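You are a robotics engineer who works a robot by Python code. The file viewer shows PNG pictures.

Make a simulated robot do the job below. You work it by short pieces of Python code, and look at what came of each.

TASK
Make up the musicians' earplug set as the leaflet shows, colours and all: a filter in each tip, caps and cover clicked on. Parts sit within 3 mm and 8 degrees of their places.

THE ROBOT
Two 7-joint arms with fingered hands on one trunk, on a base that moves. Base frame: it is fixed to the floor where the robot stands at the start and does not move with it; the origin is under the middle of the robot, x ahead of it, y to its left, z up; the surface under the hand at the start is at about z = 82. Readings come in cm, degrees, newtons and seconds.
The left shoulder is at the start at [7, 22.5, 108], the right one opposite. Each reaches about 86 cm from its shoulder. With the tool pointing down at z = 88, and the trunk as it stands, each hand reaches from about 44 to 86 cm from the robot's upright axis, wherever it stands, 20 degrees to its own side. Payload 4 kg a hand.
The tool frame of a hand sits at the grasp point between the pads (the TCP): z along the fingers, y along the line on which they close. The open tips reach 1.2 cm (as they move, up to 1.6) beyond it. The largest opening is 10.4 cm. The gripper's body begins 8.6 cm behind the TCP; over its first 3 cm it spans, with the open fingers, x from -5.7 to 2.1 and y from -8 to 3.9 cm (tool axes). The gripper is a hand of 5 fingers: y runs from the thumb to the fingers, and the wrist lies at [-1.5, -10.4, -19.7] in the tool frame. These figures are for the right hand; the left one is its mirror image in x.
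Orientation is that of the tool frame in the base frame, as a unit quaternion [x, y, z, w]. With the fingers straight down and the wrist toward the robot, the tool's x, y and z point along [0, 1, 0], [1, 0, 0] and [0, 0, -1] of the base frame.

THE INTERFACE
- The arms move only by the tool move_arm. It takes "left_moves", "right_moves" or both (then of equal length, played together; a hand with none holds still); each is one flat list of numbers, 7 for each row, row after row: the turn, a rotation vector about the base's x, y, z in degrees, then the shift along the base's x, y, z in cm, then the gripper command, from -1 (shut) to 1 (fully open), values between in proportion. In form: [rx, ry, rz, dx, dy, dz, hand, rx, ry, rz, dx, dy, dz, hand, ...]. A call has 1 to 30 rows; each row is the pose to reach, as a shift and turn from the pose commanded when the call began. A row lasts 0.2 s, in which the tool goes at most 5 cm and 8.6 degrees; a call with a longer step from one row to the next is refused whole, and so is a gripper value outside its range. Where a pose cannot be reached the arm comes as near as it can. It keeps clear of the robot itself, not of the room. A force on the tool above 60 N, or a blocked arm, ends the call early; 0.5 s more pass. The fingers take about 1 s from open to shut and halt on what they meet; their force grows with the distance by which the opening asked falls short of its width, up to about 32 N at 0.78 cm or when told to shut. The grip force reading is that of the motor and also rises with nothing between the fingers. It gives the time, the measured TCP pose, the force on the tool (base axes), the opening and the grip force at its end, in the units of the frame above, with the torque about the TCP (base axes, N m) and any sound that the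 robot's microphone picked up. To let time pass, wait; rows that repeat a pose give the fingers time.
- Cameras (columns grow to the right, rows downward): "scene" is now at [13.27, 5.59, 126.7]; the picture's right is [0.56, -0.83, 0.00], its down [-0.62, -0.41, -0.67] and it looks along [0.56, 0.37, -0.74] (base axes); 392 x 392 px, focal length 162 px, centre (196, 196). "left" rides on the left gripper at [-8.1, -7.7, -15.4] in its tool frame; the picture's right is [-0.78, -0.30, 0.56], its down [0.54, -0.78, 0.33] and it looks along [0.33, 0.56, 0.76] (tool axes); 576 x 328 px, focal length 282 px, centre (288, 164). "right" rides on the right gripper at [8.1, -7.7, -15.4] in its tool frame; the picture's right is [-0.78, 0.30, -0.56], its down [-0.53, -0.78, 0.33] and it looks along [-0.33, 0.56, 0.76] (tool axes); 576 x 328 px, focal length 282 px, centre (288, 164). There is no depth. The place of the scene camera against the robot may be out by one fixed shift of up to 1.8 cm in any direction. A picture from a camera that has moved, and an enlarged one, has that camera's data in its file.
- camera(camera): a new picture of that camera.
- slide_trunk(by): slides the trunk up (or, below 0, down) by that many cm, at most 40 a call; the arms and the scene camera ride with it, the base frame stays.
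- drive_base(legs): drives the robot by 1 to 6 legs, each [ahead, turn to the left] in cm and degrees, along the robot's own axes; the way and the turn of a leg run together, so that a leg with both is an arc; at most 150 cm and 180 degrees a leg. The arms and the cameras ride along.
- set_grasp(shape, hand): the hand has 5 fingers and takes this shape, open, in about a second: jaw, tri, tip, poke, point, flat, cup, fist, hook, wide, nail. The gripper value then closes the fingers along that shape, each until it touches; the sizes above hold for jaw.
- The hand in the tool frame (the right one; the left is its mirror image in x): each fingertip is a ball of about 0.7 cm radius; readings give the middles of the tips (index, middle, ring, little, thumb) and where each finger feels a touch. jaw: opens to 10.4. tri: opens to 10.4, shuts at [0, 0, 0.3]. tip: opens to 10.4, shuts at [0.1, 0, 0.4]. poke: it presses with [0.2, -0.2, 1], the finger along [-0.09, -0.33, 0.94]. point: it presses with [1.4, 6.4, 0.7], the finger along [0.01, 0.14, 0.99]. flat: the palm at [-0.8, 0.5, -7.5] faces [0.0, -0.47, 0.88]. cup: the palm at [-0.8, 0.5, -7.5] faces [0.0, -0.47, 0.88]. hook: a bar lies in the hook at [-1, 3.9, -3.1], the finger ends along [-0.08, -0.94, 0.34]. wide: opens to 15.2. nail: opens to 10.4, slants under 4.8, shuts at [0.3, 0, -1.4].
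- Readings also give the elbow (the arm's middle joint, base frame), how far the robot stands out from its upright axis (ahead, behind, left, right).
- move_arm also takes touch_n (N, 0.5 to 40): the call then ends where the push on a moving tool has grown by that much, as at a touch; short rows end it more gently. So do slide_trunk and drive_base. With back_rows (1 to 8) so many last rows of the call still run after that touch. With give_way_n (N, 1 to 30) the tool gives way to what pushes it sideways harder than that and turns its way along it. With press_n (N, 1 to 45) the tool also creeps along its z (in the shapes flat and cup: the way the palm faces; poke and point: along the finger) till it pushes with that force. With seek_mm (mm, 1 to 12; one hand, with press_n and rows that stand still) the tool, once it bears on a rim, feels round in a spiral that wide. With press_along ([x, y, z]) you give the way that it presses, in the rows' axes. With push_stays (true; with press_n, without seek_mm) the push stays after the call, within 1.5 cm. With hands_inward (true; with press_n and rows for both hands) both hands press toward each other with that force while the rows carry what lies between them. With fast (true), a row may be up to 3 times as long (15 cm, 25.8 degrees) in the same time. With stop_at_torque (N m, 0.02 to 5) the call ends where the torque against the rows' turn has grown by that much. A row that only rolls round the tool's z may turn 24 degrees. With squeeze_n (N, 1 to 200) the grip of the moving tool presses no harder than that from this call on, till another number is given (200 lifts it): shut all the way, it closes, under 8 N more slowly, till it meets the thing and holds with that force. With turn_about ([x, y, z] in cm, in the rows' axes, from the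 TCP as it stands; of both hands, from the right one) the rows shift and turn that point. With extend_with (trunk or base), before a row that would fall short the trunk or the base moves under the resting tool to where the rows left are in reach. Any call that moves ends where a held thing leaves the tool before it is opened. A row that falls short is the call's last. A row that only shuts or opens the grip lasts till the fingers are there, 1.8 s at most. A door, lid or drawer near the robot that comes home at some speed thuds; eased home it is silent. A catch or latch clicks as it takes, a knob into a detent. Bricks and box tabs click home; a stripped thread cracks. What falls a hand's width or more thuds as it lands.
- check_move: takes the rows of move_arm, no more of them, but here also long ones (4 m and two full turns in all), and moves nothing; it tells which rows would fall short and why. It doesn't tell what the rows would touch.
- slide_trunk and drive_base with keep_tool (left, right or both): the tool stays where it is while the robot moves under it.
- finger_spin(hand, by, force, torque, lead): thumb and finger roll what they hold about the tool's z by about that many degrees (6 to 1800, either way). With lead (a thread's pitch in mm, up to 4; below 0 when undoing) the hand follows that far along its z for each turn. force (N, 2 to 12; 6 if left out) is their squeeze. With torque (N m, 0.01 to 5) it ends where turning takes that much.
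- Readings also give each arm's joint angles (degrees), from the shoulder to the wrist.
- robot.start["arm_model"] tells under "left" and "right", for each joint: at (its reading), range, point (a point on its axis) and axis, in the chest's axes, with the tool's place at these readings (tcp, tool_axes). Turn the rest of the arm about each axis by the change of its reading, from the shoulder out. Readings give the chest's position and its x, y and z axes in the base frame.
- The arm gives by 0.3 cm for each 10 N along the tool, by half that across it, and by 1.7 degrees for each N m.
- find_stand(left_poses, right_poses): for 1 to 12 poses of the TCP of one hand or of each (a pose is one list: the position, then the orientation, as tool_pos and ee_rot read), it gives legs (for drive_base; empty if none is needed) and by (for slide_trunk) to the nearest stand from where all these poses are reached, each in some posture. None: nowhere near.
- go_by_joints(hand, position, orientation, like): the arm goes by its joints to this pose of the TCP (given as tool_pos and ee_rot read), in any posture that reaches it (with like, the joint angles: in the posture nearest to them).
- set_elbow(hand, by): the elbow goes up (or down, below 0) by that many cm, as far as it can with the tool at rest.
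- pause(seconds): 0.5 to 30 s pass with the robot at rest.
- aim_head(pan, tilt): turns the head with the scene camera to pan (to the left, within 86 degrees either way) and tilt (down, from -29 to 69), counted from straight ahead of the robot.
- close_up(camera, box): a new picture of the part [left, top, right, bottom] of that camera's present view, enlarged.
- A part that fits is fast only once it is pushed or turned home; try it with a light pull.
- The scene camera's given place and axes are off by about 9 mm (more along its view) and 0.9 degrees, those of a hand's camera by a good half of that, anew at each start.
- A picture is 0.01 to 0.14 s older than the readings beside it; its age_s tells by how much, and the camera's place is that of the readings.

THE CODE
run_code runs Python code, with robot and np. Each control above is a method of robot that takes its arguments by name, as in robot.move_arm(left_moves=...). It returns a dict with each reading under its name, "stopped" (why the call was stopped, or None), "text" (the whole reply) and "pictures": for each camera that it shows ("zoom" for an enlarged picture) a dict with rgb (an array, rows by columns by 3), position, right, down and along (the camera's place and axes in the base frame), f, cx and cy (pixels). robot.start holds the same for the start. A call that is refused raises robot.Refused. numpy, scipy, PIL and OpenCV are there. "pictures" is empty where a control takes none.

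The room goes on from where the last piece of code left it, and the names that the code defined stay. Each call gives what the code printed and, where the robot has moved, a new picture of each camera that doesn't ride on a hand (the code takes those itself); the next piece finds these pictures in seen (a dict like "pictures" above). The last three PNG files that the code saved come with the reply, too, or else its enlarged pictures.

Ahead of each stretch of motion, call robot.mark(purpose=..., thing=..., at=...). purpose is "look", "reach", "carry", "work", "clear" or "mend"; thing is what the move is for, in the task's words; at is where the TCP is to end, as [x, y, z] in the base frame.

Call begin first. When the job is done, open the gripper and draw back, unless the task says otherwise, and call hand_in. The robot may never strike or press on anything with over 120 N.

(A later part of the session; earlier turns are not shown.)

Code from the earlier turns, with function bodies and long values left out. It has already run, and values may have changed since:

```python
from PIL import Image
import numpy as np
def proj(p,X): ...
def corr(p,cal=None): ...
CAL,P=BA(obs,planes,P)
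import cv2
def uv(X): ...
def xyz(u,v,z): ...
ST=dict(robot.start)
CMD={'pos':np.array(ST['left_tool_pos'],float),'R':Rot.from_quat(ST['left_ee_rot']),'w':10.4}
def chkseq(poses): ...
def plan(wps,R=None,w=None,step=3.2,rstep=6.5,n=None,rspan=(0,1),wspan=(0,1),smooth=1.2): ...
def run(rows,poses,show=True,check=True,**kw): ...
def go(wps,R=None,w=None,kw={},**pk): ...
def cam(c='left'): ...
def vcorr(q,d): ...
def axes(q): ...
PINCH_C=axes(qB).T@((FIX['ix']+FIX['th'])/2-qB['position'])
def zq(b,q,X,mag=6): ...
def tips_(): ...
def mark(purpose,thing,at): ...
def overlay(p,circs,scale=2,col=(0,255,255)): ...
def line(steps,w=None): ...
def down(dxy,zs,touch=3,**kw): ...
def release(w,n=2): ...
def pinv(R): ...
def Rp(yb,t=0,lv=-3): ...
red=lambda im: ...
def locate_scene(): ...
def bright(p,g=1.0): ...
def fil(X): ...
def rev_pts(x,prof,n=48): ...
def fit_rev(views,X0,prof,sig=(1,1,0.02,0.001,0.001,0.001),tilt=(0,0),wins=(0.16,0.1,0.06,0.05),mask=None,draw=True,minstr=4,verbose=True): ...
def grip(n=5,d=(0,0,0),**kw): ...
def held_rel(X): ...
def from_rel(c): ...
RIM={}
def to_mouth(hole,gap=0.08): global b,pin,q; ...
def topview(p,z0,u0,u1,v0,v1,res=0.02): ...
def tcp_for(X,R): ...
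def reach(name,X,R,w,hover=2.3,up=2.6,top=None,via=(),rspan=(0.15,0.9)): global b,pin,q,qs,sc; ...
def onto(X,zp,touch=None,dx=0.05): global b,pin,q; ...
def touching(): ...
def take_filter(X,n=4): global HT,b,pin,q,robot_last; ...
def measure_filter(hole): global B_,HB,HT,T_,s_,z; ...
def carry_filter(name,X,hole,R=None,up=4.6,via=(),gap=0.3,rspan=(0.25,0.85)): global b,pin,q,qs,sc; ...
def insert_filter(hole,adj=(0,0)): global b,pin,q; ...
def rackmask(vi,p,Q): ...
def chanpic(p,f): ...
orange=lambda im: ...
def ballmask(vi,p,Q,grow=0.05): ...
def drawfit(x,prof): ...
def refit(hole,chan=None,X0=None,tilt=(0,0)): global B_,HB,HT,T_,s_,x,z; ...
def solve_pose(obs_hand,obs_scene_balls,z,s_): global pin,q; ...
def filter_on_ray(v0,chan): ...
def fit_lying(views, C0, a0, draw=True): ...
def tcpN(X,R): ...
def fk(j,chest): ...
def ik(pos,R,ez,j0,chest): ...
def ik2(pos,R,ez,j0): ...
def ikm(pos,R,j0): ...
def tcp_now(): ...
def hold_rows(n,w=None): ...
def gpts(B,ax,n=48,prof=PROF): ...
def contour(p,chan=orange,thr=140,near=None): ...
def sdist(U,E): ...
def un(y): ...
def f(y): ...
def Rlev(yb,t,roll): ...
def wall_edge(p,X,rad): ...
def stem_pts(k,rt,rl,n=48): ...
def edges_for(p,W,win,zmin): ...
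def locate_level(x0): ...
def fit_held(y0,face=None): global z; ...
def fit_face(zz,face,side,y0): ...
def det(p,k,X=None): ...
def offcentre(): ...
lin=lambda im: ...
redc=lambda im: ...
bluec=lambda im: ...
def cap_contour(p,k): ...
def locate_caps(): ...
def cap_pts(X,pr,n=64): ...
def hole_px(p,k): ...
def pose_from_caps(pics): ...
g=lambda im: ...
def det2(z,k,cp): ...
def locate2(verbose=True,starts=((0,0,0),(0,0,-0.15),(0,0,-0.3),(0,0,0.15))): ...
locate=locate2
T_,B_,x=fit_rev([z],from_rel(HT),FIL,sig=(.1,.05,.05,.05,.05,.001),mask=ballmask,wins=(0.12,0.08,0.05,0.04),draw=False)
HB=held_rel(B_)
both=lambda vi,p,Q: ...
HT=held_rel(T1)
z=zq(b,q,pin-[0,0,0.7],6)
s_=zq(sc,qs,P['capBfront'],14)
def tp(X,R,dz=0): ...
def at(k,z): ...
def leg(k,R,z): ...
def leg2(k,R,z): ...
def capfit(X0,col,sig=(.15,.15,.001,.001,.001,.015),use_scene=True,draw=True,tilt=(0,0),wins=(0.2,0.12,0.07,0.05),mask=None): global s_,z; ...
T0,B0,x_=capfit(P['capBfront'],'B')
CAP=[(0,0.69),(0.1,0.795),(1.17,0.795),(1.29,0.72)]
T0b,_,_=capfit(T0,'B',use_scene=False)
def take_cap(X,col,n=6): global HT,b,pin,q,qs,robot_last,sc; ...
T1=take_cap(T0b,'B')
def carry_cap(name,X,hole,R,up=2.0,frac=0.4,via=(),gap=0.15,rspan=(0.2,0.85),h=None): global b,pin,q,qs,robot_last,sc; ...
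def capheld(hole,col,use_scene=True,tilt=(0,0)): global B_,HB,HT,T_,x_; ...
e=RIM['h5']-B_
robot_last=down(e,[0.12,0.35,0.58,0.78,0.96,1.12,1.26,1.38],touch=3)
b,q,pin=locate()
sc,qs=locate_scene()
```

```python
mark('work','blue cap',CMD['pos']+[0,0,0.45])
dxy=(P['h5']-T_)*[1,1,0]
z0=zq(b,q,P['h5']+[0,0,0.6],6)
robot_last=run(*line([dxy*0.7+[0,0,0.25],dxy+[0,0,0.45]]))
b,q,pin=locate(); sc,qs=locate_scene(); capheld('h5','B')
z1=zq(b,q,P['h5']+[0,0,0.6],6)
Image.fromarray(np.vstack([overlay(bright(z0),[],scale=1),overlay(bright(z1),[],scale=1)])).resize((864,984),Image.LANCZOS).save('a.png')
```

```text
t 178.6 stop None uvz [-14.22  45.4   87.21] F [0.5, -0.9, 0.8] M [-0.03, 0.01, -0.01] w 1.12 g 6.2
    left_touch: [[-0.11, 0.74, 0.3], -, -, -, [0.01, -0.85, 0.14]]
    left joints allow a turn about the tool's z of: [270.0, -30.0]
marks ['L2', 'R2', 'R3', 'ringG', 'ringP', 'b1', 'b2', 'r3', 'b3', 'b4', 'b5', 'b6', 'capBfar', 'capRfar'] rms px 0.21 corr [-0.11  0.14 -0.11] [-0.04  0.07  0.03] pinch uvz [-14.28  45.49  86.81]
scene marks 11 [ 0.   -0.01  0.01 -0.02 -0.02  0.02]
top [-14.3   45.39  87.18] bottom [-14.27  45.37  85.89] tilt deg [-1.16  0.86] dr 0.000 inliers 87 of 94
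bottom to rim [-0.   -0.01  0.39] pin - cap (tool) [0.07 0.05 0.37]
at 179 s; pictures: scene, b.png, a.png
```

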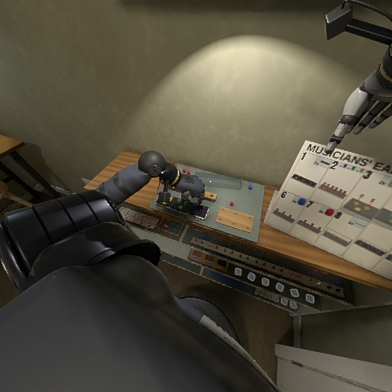

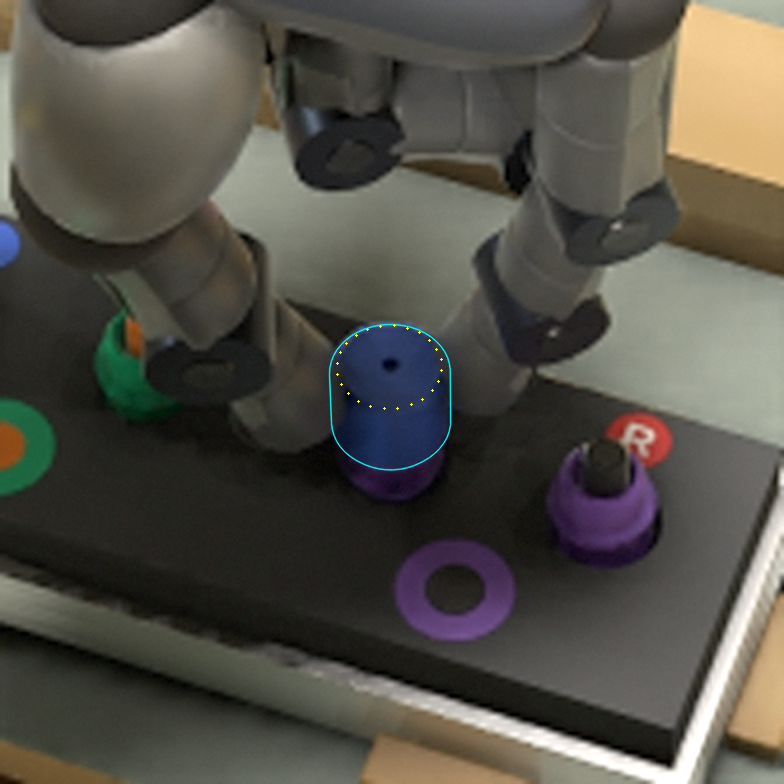

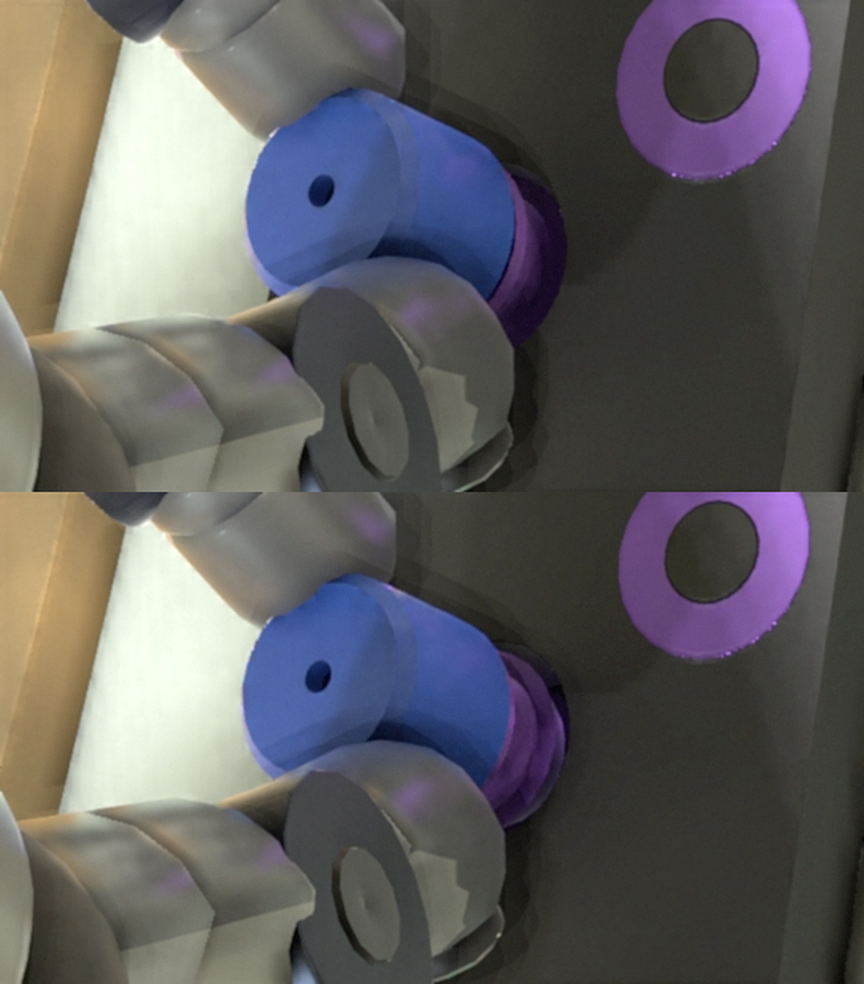

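```python
mark('work','blue cap',CMD['pos']+[0,0,-0.34])
robot_last=run(*line([xyz(0.03,0.02,-0.22),xyz(0.04,0.02,-0.34)]))
mark('clear','blue cap',CMD['pos'])
robot_last=release(2.3)
b,q,pin=locate(); sc,qs=locate_scene()
T,B,x=capfit(at('h5',86.9),'B',sig=(.15,.15,.1,.08,.08,.001))
```

```text
t 179.5 stop None uvz [-14.15  45.41  86.92] F [0.6, -0.1, 0.7] M [-0.01, -0.02, -0.04] w 1.12 g 6.2
    left_touch: [[-0.04, 0.72, 0.36], -, -, -, [-0.07, -0.85, 0.29]]
    left joints allow a turn about the tool's z of: [270.0, -30.0]
t 181.0 stop None uvz [-14.15  45.4   86.93] F [0.3, 0.4, 0.5] M [-0.03, 0.0, -0.01] w 2.36 g 0.1
    left_mean force: [-0.26, 0.18, 0.11]
    right_mean force: [-0.05, -0.22, -0.05]
    left joints allow a turn about the tool's z of: [270.0, -30.0]
ix [-0.01, 1.81, 0.31] th [0.01, -2.05, 0.38]
marks ['L2', 'R3', 'ringG', 'ringP', 'b1', 'b2', 'r3', 'b3', 'b4', 'b5', 'capBfar', 'capRfar'] rms px 0.22 corr [ 0.03  0.03 -0.01] [-0.13  0.03  0.03] pinch uvz [-14.21  45.47  86.52]
scene marks 12 [-0.01 -0.01  0.01 -0.   -0.02 -0.01]
top [-14.26  45.36  86.95] bottom [-14.23  45.31  85.66] tilt deg [-1.35  2.42] dr 0.000 inliers 134 of 140
at 181 s; pictures: scene, a.png, b.png
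```

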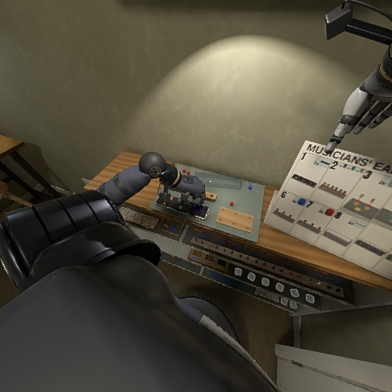

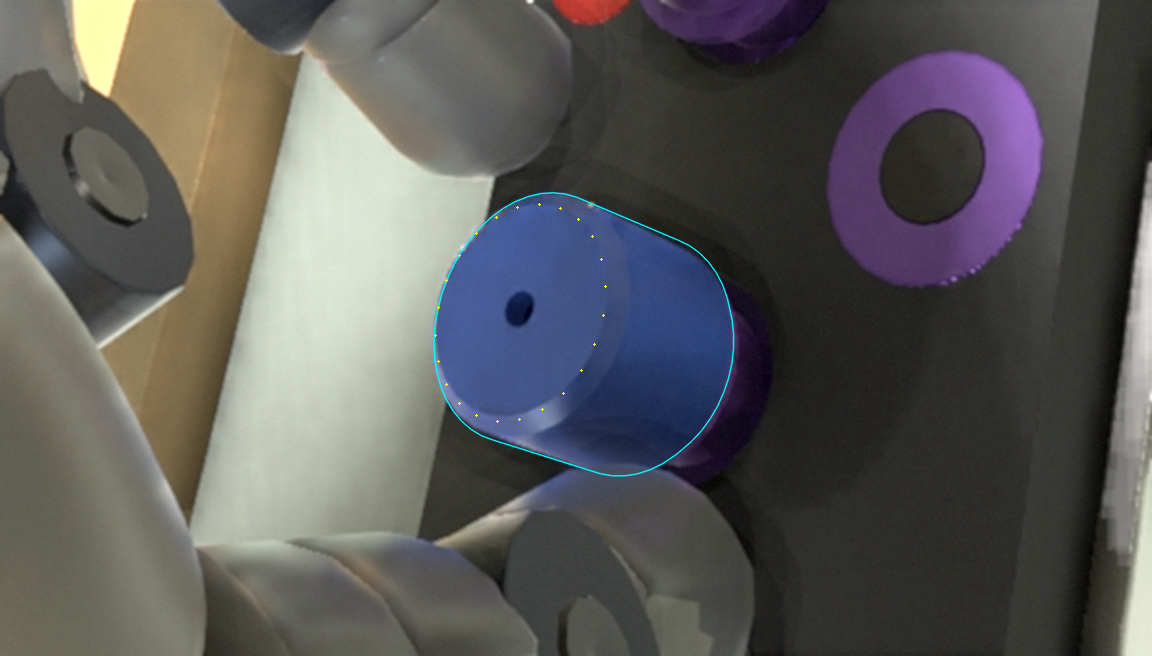

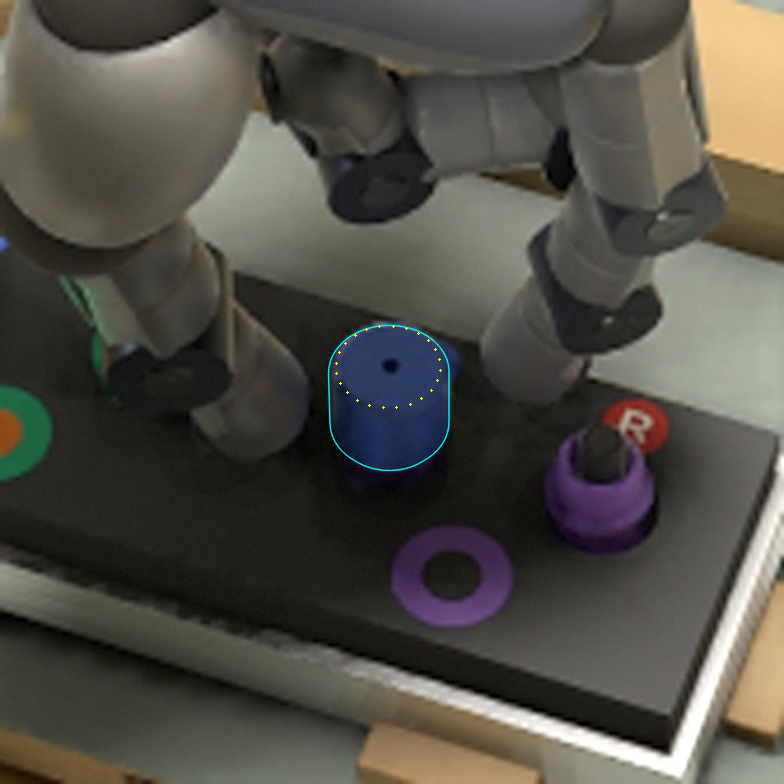

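```python
RC=Rp(-48,20)
print(chkseq([(CMD['pos']+[0,0,2.5],CMD['R'])]+leg('capBright',RC,84)+leg('h3',Rp(-118,20),86.5)+leg2('capBfar',Rp(-28,0),84)+leg2('h1',Rp(-45,0),86.5)))
reach('blue cap',at('capBright',83.99),RC,2.3,up=2.4,hover=2.2,top=CMD['pos'][2]+2.0)
T0,B0,x_=capfit(P['capBright'],'B')
zz=zq(sc,qs,P['capBright']+[0,0,3],6); Image.fromarray(overlay(bright(zz),[])).save('c.png')
```

```text
every row is in reach

t 184.6 stop None uvz [ 4.28 64.34 86.63] F [0.4, -0.7, -0.1] M [0.01, 0.02, 0.02] w 2.36 g 0.1
    left joints allow a turn about the tool's z of: [360.0, 0.0]
ix [-0.01, 1.81, 0.31] th [0.01, -2.05, 0.38]
marks [] rms px 0.00 corr [0. 0. 0.] [0. 0. 0.] pinch uvz [ 4.09 64.4  86.39]
scene marks 11 [-0.   -0.01  0.01 -0.01 -0.01  0.01]
top [ 4.22 64.44 84.34] bottom [ 4.22 64.44 83.05] tilt deg [0. 0.] dr -0.002 inliers 116 of 137
at 185 s; pictures: scene, a.png, b.png, c.png
```

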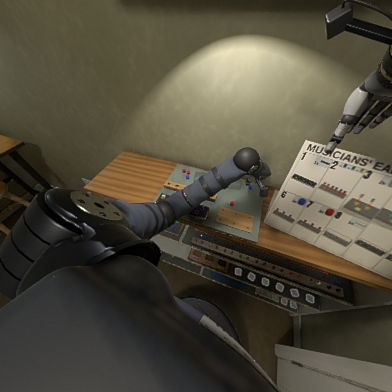

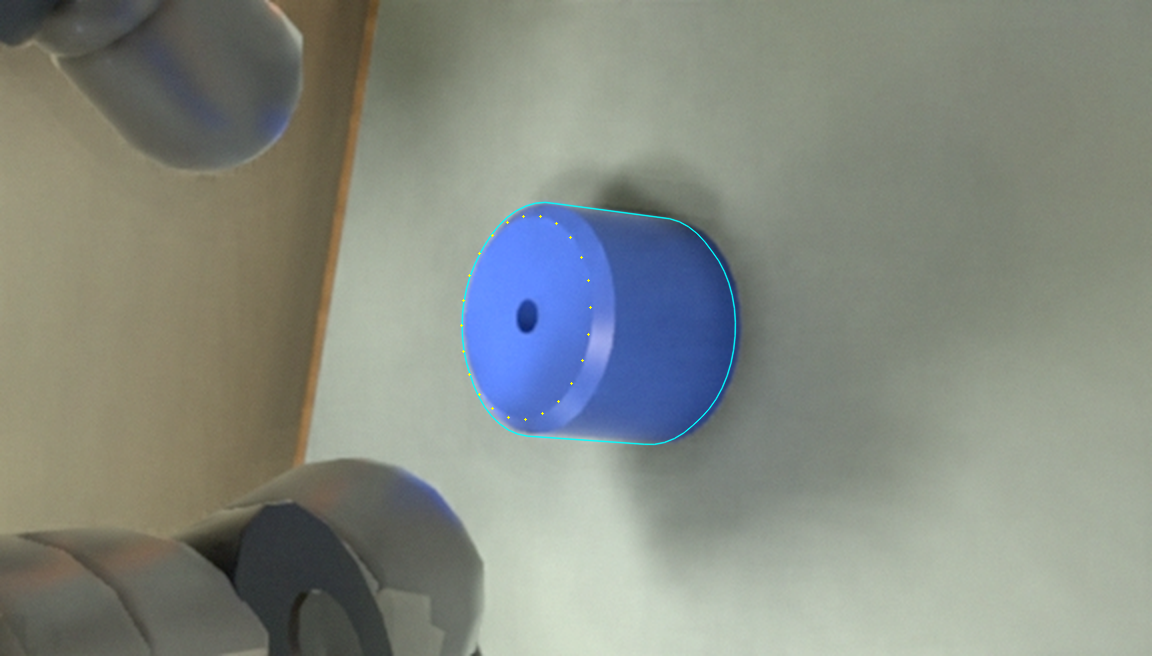

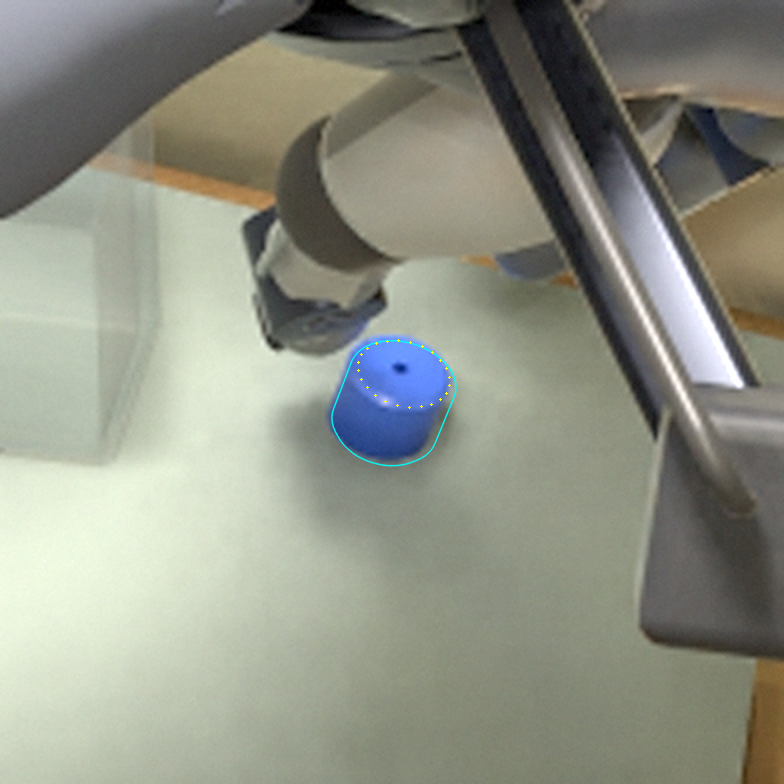

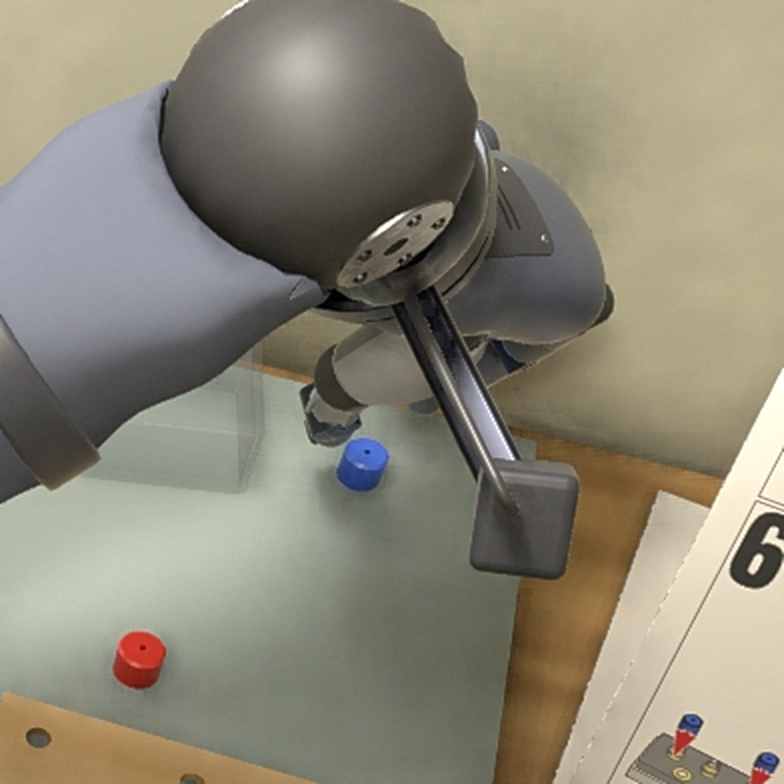

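```python
Ts,_,_=fit_rev([chanpic(s_,bluec)],at('capBright',84.31),CAP,sig=(.2,.2,.001,.001,.001,.02),wins=(0.2,0.12,0.08),draw=False,minstr=8)
Th,_,xh=fit_rev([chanpic(z,bluec)],T0,CAP,sig=(.3,.3,.3,.001,.001,.002),wins=(0.15,0.08,0.05,0.04),draw=False,minstr=8,mask=ballmask)
print('camera error',uv(Th-Ts))
q1=vcorr(q,np.r_[Ts-Th,0,0,0]); print('pinch',uv(q1['position']+axes(q1)@PINCH_C))
zz=zq(b,q1,xyz(8,67.5,83),4); im=overlay(bright(zz),[])
for u in np.arange(2,10.1,0.4):
    a=proj(zz,xyz(u,68.68,82.95))*2; cv2.circle(im,(int(a[0]),int(a[1])),1,(0,255,255),-1)
for v in np.arange(60,68.7,0.4):
    a=proj(zz,xyz(10.08,v,82.95))*2; cv2.circle(im,(int(a[0]),int(a[1])),1,(0,255,255),-1)
Image.fromarray(im).save('b.png'); Image.fromarray(b['rgb']).save('c.png')
```

```text
top [ 4.16 64.55 84.31] bottom [ 4.16 64.55 83.02] tilt deg [ 0. -0.] dr 0.012 inliers 70 of 70
top [ 4.25 64.24 84.47] bottom [ 4.25 64.24 83.18] tilt deg [-0. -0.] dr 0.000 inliers 69 of 70
camera error [ 0.09 -0.31  0.16]
pinch [ 4.   64.71 86.23]
at 185 s; pictures: b.png, c.png
```

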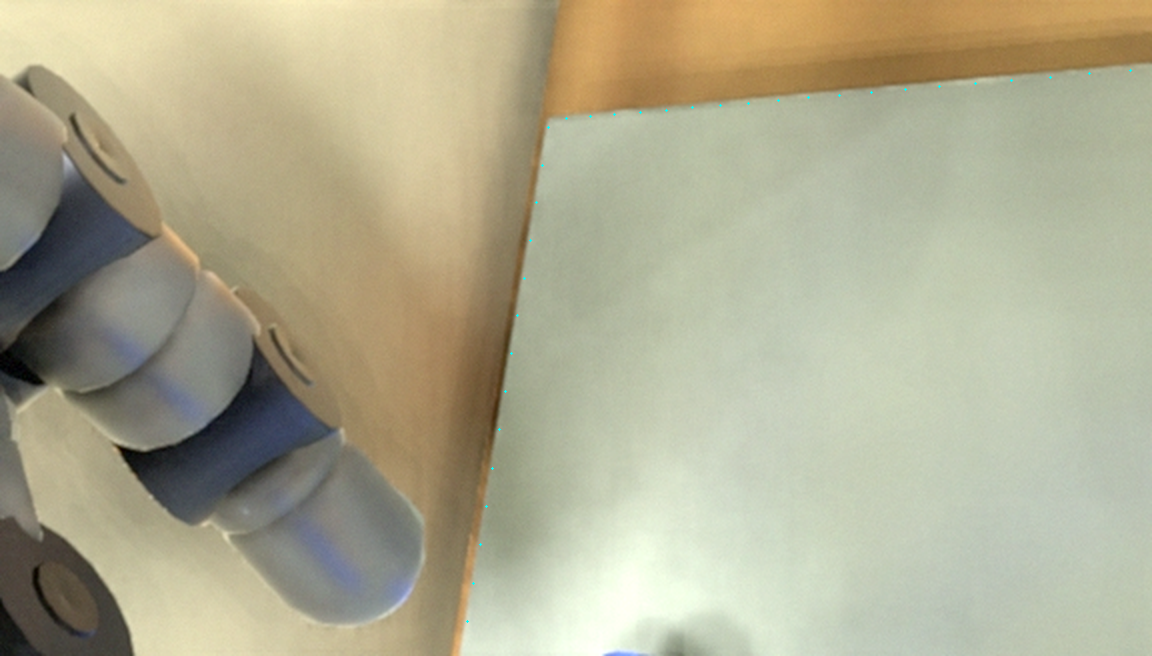

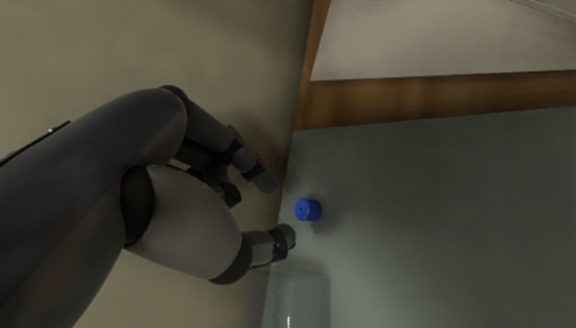

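```python
P['capBright']=Ts
def locate_by(k,col,verbose=True,prior=0.12):
    """hand camera pose from one standing cap of known place plus the arm's own reading"""
    b=cam(); q0=corr(b); z=zq(b,q0,P[k]-[0,0,0.6],5)
    global pin
    dr=np.array(ST['left_tool_pos'])+CMD['R'].apply([0,-0.07,0.36])+xyz(-0.03,0.13,-0.04); e0=dr-(q0['position']+axes(q0)@PINCH_C)
    pin=dr-e0
    Th,_,_=fit_rev([chanpic(z,bluec if col=='B' else redc)],P[k]-e0,CAP,sig=(prior,prior,prior,.001,.001,.006),wins=(0.25,0.15,0.08,0.05,0.04),draw=False,minstr=8,mask=ballmask,verbose=False)
    q=vcorr(q0,np.r_[P[k]-Th,0,0,0]); pin=q['position']+axes(q)@PINCH_C
    if verbose: print('pinch',uv(pin),'by arm',uv(dr))
    return b,q,pin
b,q,pin=locate_by('capBright','B')
tgt=at('capBright',83.99)+CMD['R'].apply([0.04,0,0])*[1,1,0]; d=tgt-pin
robot_last=run(*line([d*[.8,.8,.2],d*[1,1,.55],d*[1,1,.85],d]),touch_n=3)
b,q,pin=locate_by('capBright','B'); sc,qs=locate_scene()
print('pin - cap (tool, level)',Rp(-48,0).inv().apply(pin-P['capBright']))
T0b,_,_=capfit(P['capBright'],'B',use_scene=False)
```

```text
pinch [ 4.01 64.63 86.3 ] by arm [ 4.13 64.53 86.25]
Traceback (most recent call last):
  File "code135", line 14, in <module>
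    robot_last=run(*line([d*[.8,.8,.2],d*[1,1,.55],d*[1,1,.85],d]),touch_n=3)
  File "code13", line 27, in run
    if 'every row is in reach' not in t: raise RuntimeError(t)
                                         ^^^^^^^^^^^^^^^^^^^^^
RuntimeError: left hand would fall short: row 4 (row 4: joint 5, 7 at its end (1 is at the shoulder); short by 0.5 cm and 1.0 degrees; another posture of the arm reaches the last pose; with extend_with the robot looks for a place from which the rows are in reach)
left fingertips at the last pose, as now bent (base frame): [[63.2, 18.8, 84.0], [60.5, 19.1, 89.0], [60.7, 20.3, 90.3], [60.9, 21.2, 91.3], [59.7, 20.5, 83.9]]
at 185 s; pictures: scene, 1743_zoom.png
```

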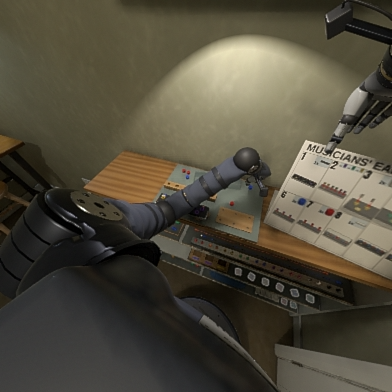

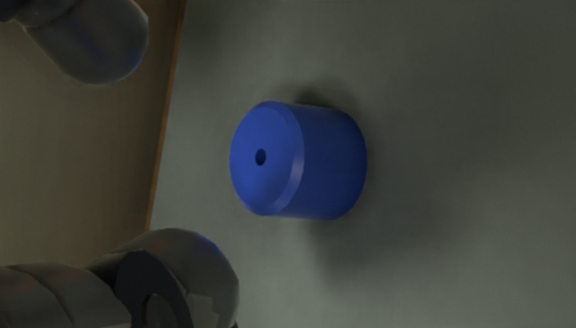

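```python
print(ST['left_joint angles'])
for yb in (-52,-55,-58,-62):
    R2=Rp(yb,20); tgt=at('capBright',83.99)+R2.apply([0.04,0,0])*[1,1,0]; t=tcp_for(tgt,R2); c=CMD['pos']
    rows,poses=plan([c+(t-c)*[0.95,0.95,0.45],t],R2,n=5,rspan=(0,0.55),smooth=0.4)
    txt=robot.check_move(left_moves=rows)['text']; print(yb,txt[:200])
```

```text
[30.9, 19.9, -22.7, 102.0, -164.3, 80.9, 172.5]
-52 every row is in reach
left fingertips at the last pose, as now bent (base frame): [[63.1, 18.7, 84.0], [60.5, 19.2, 89.0], [60.8, 20.4, 90.3], [61.0, 21.2, 91.3], [59.8, 20.6, 83.9]]
-55 every row is in reach
left fingertips at the last pose, as now bent (base frame): [[63.1, 18.6, 84.0], [60.5, 19.3, 89.0], [60.8, 20.4, 90.3], [61.1, 21.3, 91.3], [59.8, 20.7, 83.9]]
-58 every row is in reach
left fingertips at the last pose, as now bent (base frame): [[63.0, 18.5, 84.0], [60.4, 19.3, 89.0], [60.8, 20.4, 90.3], [61.2, 21.3, 91.3], [59.9, 20.8, 83.9]]
-62 every row is in reach
left fingertips at the last pose, as now bent (base frame): [[62.9, 18.4, 84.0], [60.4, 19.4, 89.0], [60.9, 20.5, 90.3], [61.3, 21.3, 91.3], [60.0, 20.9, 83.9]]
at 185 s; pictures: scene
```

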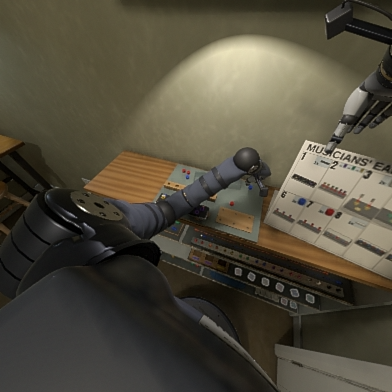

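```python
R2=Rp(-55,20); tgt=at('capBright',83.99)+R2.apply([0.04,0,0])*[1,1,0]; t=tcp_for(tgt,R2); c=CMD['pos']
mark('reach','blue cap',t)
robot_last=run(*plan([c+(t-c)*[0.95,0.95,0.45],t],R2,n=5,rspan=(0,0.55),smooth=0.4),touch_n=3); tips_()
b,q,pin=locate_by('capBright','B'); sc,qs=locate_scene()
print('pin - cap (tool, level)',Rp(-55,0).inv().apply(pin-P['capBright']))
T0b,_,_=capfit(P['capBright'],'B',use_scene=False)
```

```text
t 186.0 stop None uvz [ 4.51 64.43 84.41] F [-0.6, -0.2, 1.1] M [0.03, 0.02, -0.02] w 2.37 g 0.0
    left_touch: [-, -, -, -, [-0.25, -2.32, 1.24]]
    left joints allow a turn about the tool's z of: [360.0, 0.0]
ix [-0.01, 1.81, 0.31] th [0.01, -2.05, 0.38]
pinch [ 4.25 64.63 83.94] by arm [ 4.36 64.63 84.03]
scene marks 11 [ 0.   -0.01  0.01 -0.01 -0.02  0.  ]
pin - cap (tool, level) [0.02 0.1  0.38]
top [ 4.16 64.55 84.31] bottom [ 4.16 64.55 83.02] tilt deg [ 0. -0.] dr 0.003 inliers 62 of 70
at 186 s; pictures: scene, a.png, b.png
```

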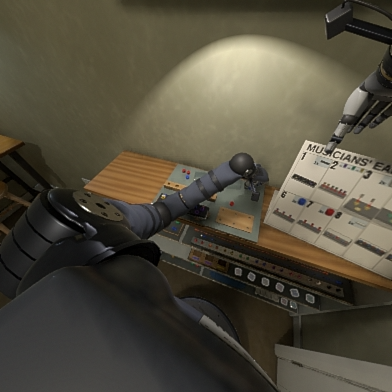

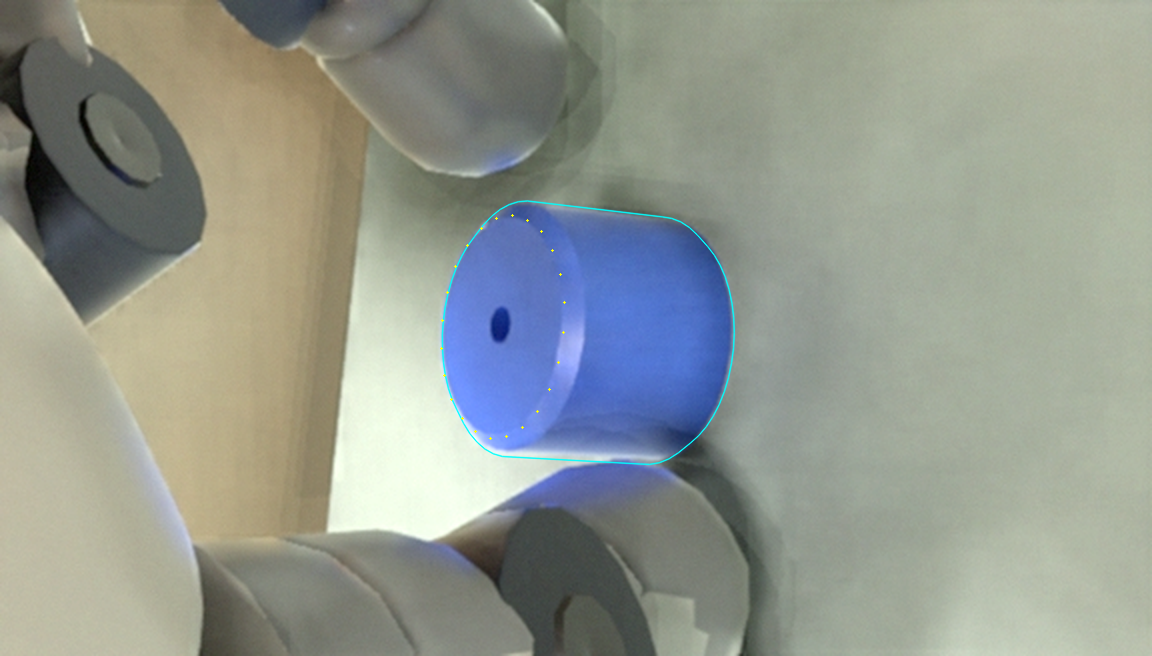

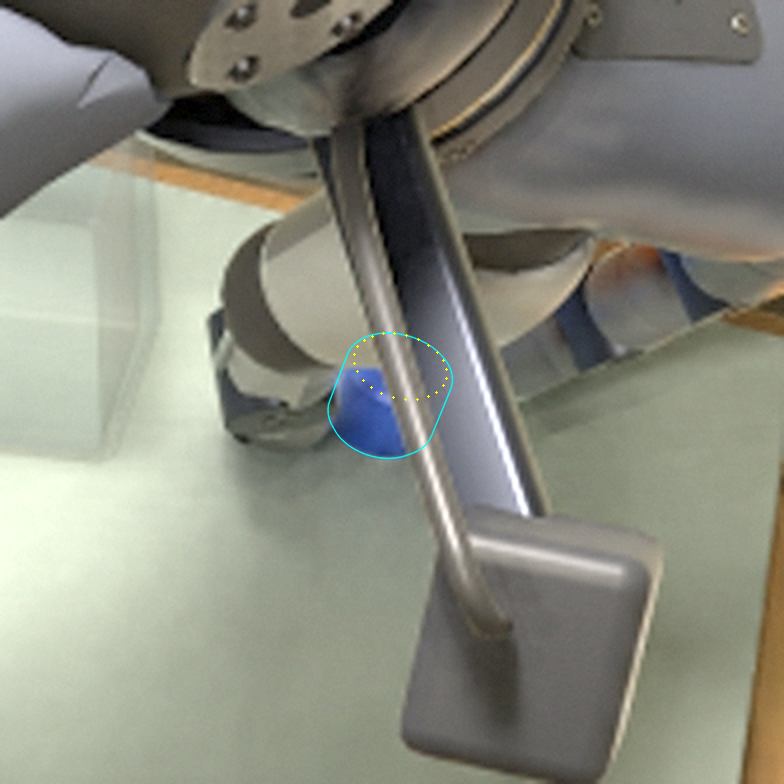

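```python
def take_cap(X,col,n=6,keep=False):
    global b,q,pin,HT,robot_last,sc,qs
    robot_last=grip(n); assert touching(); offcentre()
    if keep: b=cam()
    else: b,q,pin=locate(False)
    T,B,x=capfit(X,col,sig=(.15,.15,.01,.02,.02,.001),use_scene=False); HT=held_rel(T); print('pin - cap (tool)',CMD['R'].inv().apply(pin-T)); return T
T1=take_cap(T0b,'B',keep=True)
for yb in (-70,-80,-110,-118):
    print(yb,chkseq([(CMD['pos']+[0,0,3],CMD['R']),tp(xyz(-4,57,89.5),Rp((yb-55)/2,20))]+leg('h3',Rp(yb,20),86.5)+leg2('capBfar',Rp(-28,0),84)+leg2('h1',Rp(-45,0),86.5)))
```

```text
t 187.3 stop None uvz [ 4.51 64.41 84.39] F [-0.4, -0.6, -0.1] M [-0.01, 0.0, 0.02] w 1.23 g 3.1
    left_mean force: [-0.22, 0.06, 0.94]
    left_touch: [[0.01, 0.57, 0.27], -, -, -, [0.01, -1.01, 0.38]]
    right_mean force: [-0.13, 0.04, 0.1]
    left joints allow a turn about the tool's z of: [360.0, 0.0]
ix [-0.15, 1.08, 0.45] th [-0.02, -1.49, 0.25]
touch minus tips, tool [ 0.09 -0.02 -0.02] uvz [-0.06  0.06  0.06]
top [ 4.1  64.58 84.31] bottom [ 4.09 64.59 83.02] tilt deg [ 0.07 -0.3 ] dr 0.000 inliers 42 of 53
pin - cap (tool) [-0.17  0.13  0.34]
-70 every row is in reach

-80 every row is in reach

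-110 every row is in reach

-118 every row is in reach
at 187 s; pictures: scene, a.png, b.png
```

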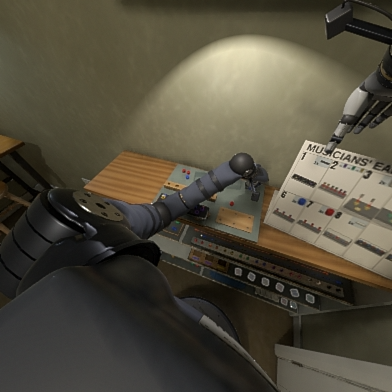

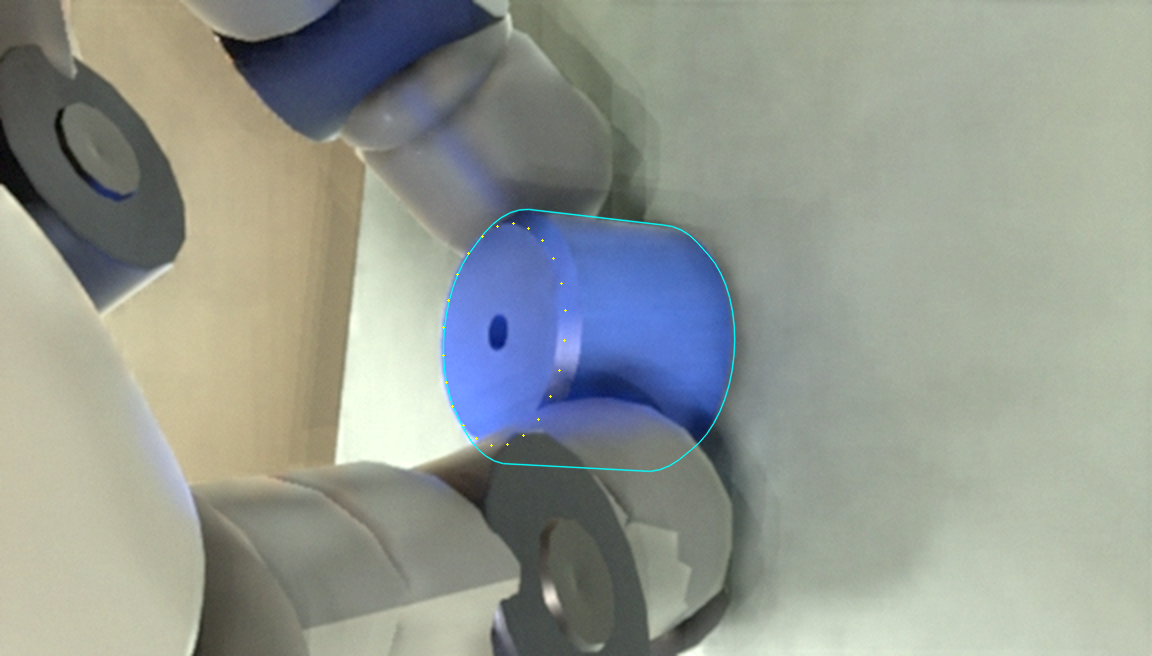

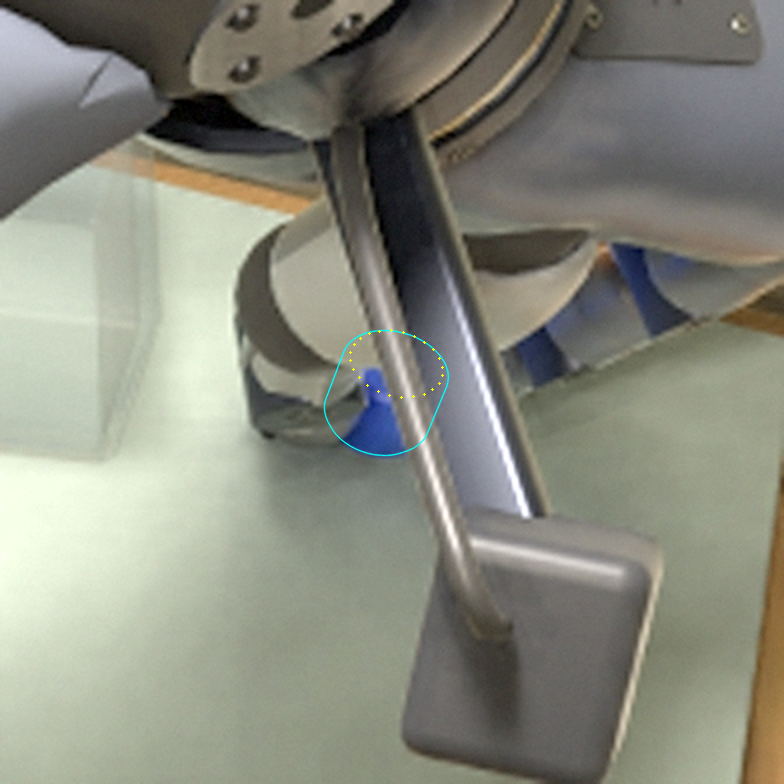

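```python
carry_cap('blue cap',T1,'h3',Rp(-114,20),up=3.6,frac=0.3,rspan=(0.15,0.85))
capheld('h3','B',use_scene=False)
```

```text
t 191.2 stop None uvz [-20.68  44.97  88.23] F [0.1, 0.6, -0.2] M [0.01, 0.0, 0.01] w 1.22 g 3.0
    left_touch: [[-0.11, 0.53, 0.21], -, -, -, [0.0, -0.94, 0.2]]
    left joints allow a turn about the tool's z of: [160.0, -90.0]
ix [-0.07, 1.15, 0.43] th [-0.02, -1.49, 0.25]
touch minus tips, tool [-0.01 -0.03 -0.13] uvz [-0.06 -0.03  0.12]
marks ['L1', 'R1', 'L2', 'ringY', 'ringG', 'ringP', 'r3', 'b4', 'b5', 'b6'] rms px 0.25 corr [-0.19 -0.02 -0.08] [0.17 0.02 0.05] pinch uvz [-20.7   45.15  87.78]
scene marks 12 [-0.   -0.01  0.01 -0.02 -0.03  0.02]
top [-20.79  45.2   88.15] bottom [-20.77  45.21  86.86] tilt deg [-0.61 -0.31] dr -0.000 inliers 46 of 53
bottom to rim [-0.1   0.2  -0.58] pin - cap (tool) [-0.14  0.09  0.36]
at 191 s; pictures: scene, a.png, b.png
```

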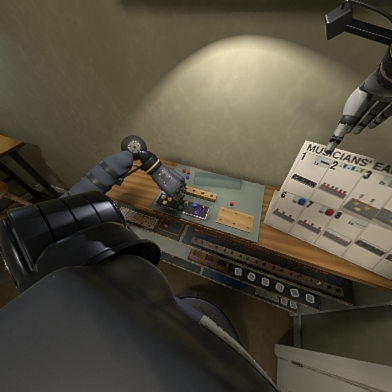

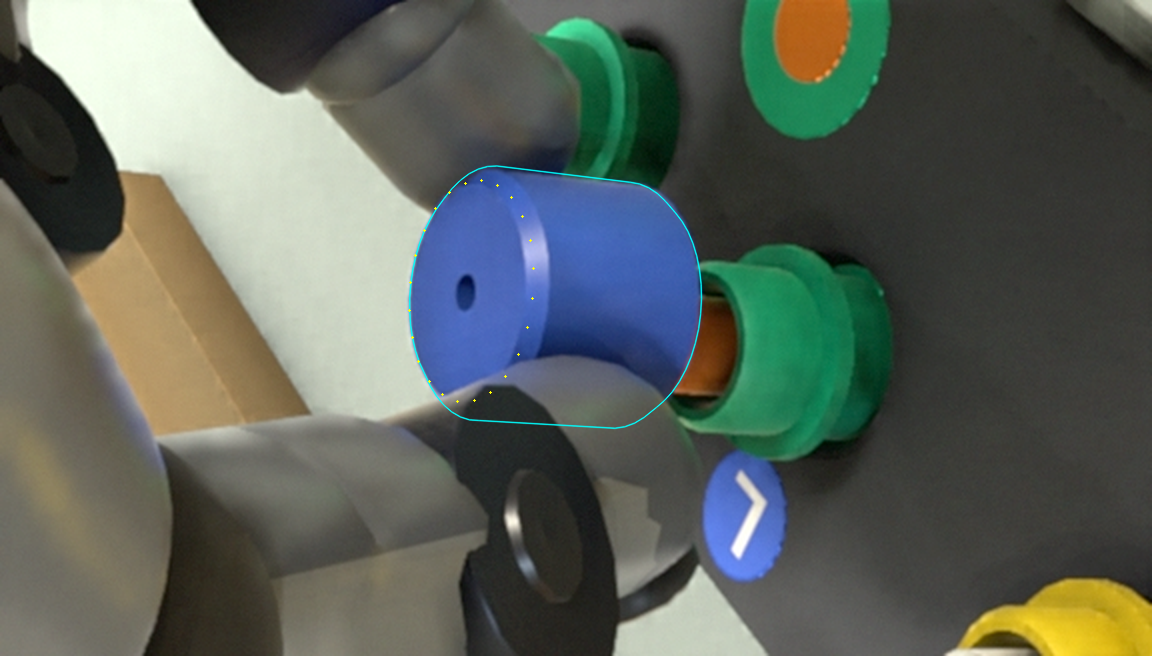

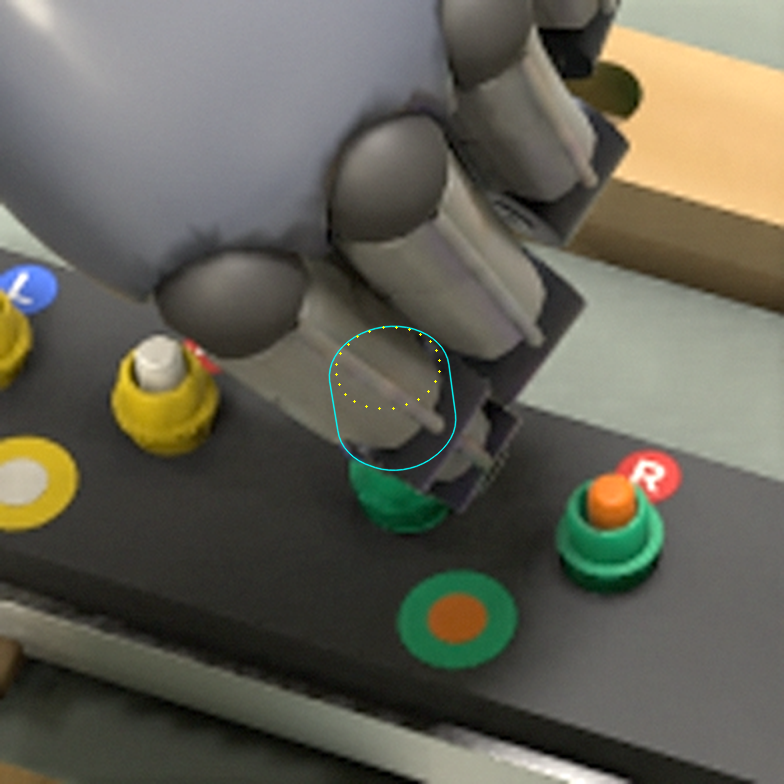

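```python
def cap_to_mouth(hole,col,gap=0.08,use_scene=False):
    global b,q,pin,sc,qs,robot_last
    d=RIM[hole]+[0,0,gap]-B_
    robot_last=run(*line([d*[0.9,0.9,0.35],d]),show=False)
    b,q,pin=locate(); sc,qs=locate_scene(); capheld(hole,col,use_scene=use_scene)
mark('carry','blue cap',CMD['pos']+xyz(-0.1,0.2,-1.25))
cap_to_mouth('h3','B')
```

```text
marks ['L1', 'R1', 'ringY', 'ringG', 'ringP', 'r3', 'b4', 'b5', 'b6'] rms px 0.20 corr [-0.21 -0.01 -0.13] [0.02 0.04 0.07] pinch uvz [-20.78  45.41  87.25]
scene marks 13 [-0.   -0.01  0.01 -0.02 -0.03  0.02]
top [-20.88  45.47  87.63] bottom [-20.86  45.46  86.34] tilt deg [-1.13  0.29] dr 0.000 inliers 48 of 53
bottom to rim [-0.02 -0.05 -0.06] pin - cap (tool) [-0.15  0.1   0.36]
at 192 s; pictures: scene, a.png, b.png
```

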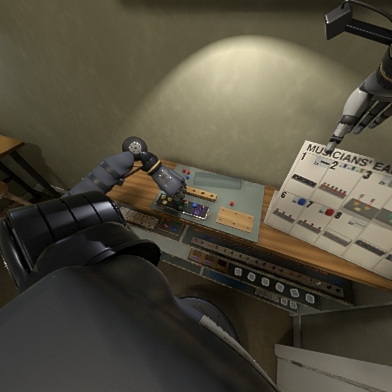

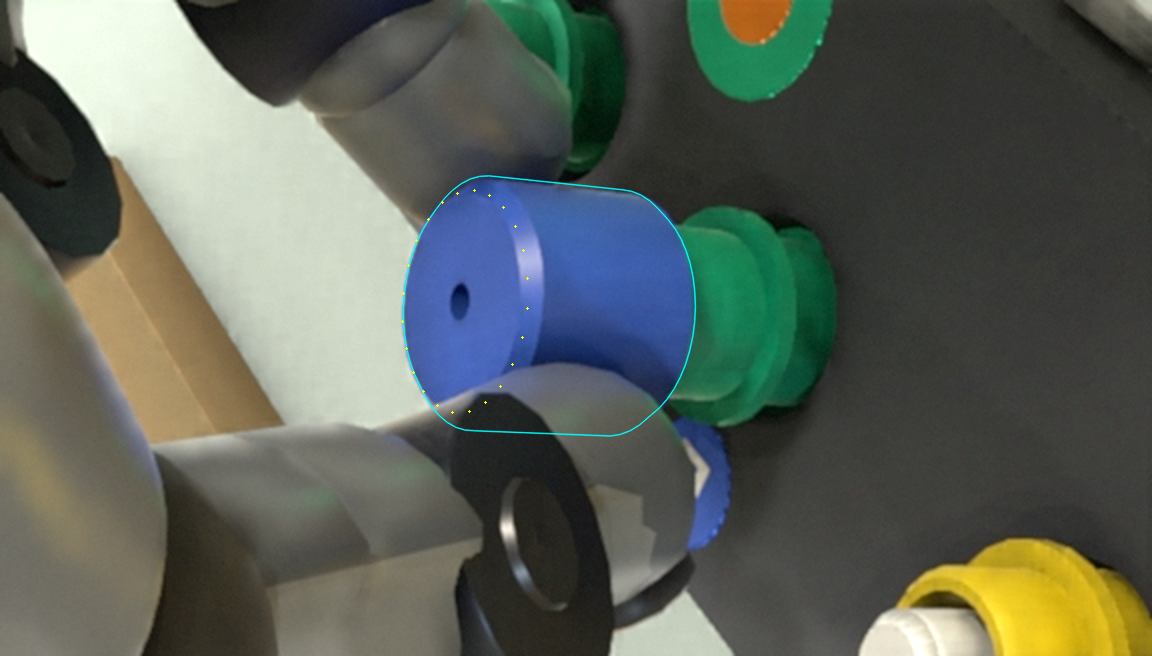

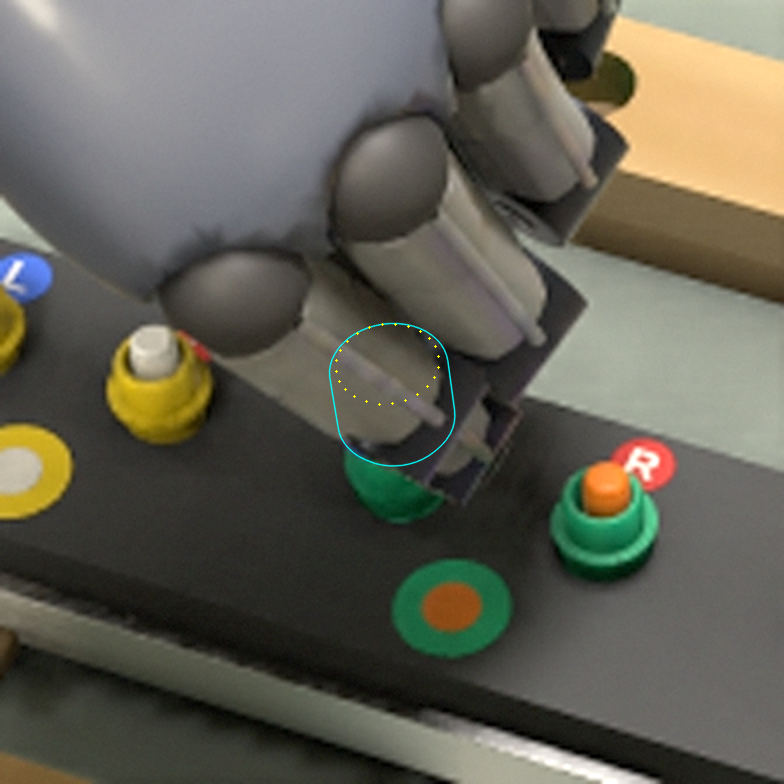

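```python
def press_cap(hole,col,use_scene=False,extra=0.17,touch=4.5):
    global b,q,pin,sc,qs,robot_last
    e=RIM[hole]-B_; dz=B_[2]-85.62+extra
    mark('work',{'B':'blue cap','R':'red cap'}[col],CMD['pos']+[e[0],e[1],-dz])
    robot_last=down(e*0.7,[dz*f for f in (0.25,0.5,0.72,0.88,1)],touch=touch)
    b,q,pin=locate(); sc,qs=locate_scene(); capheld(hole,col,use_scene=use_scene)
    return 'snap' in robot_last['text']
print(press_cap('h3','B'))
```

```text
t 193.4 stop None uvz [-20.88  45.08  86.75] F [0.0, -0.5, 1.6] M [0.02, -0.03, 0.01] w 1.19 g 3.2
    left_touch: [[-0.1, 0.57, 0.25], -, -, -, [-0.03, -0.95, 0.15]]
    left joints allow a turn about the tool's z of: [160.0, -90.0]
moved uvz [-0.11 -0.02 -0.93]
ix [-0.08, 1.11, 0.39] th [-0.02, -1.49, 0.25]
marks ['L1', 'R1', 'ringY', 'ringG', 'ringP', 'r3', 'b4', 'b5', 'b6'] rms px 0.26 corr [-0.07 -0.12 -0.14] [ 0.17  0.12 -0.08] pinch uvz [-20.8   45.37  86.45]
scene marks 14 [-0.01 -0.01  0.01 -0.02 -0.02  0.01]
top [-20.83  45.45  86.88] bottom [-20.79  45.5   85.59] tilt deg [-1.93 -2.31] dr 0.000 inliers 50 of 55
bottom to rim [-0.09 -0.09  0.69] pin - cap (tool) [-0.21  0.04  0.38]
False
at 193 s; pictures: scene, a.png, b.png
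```

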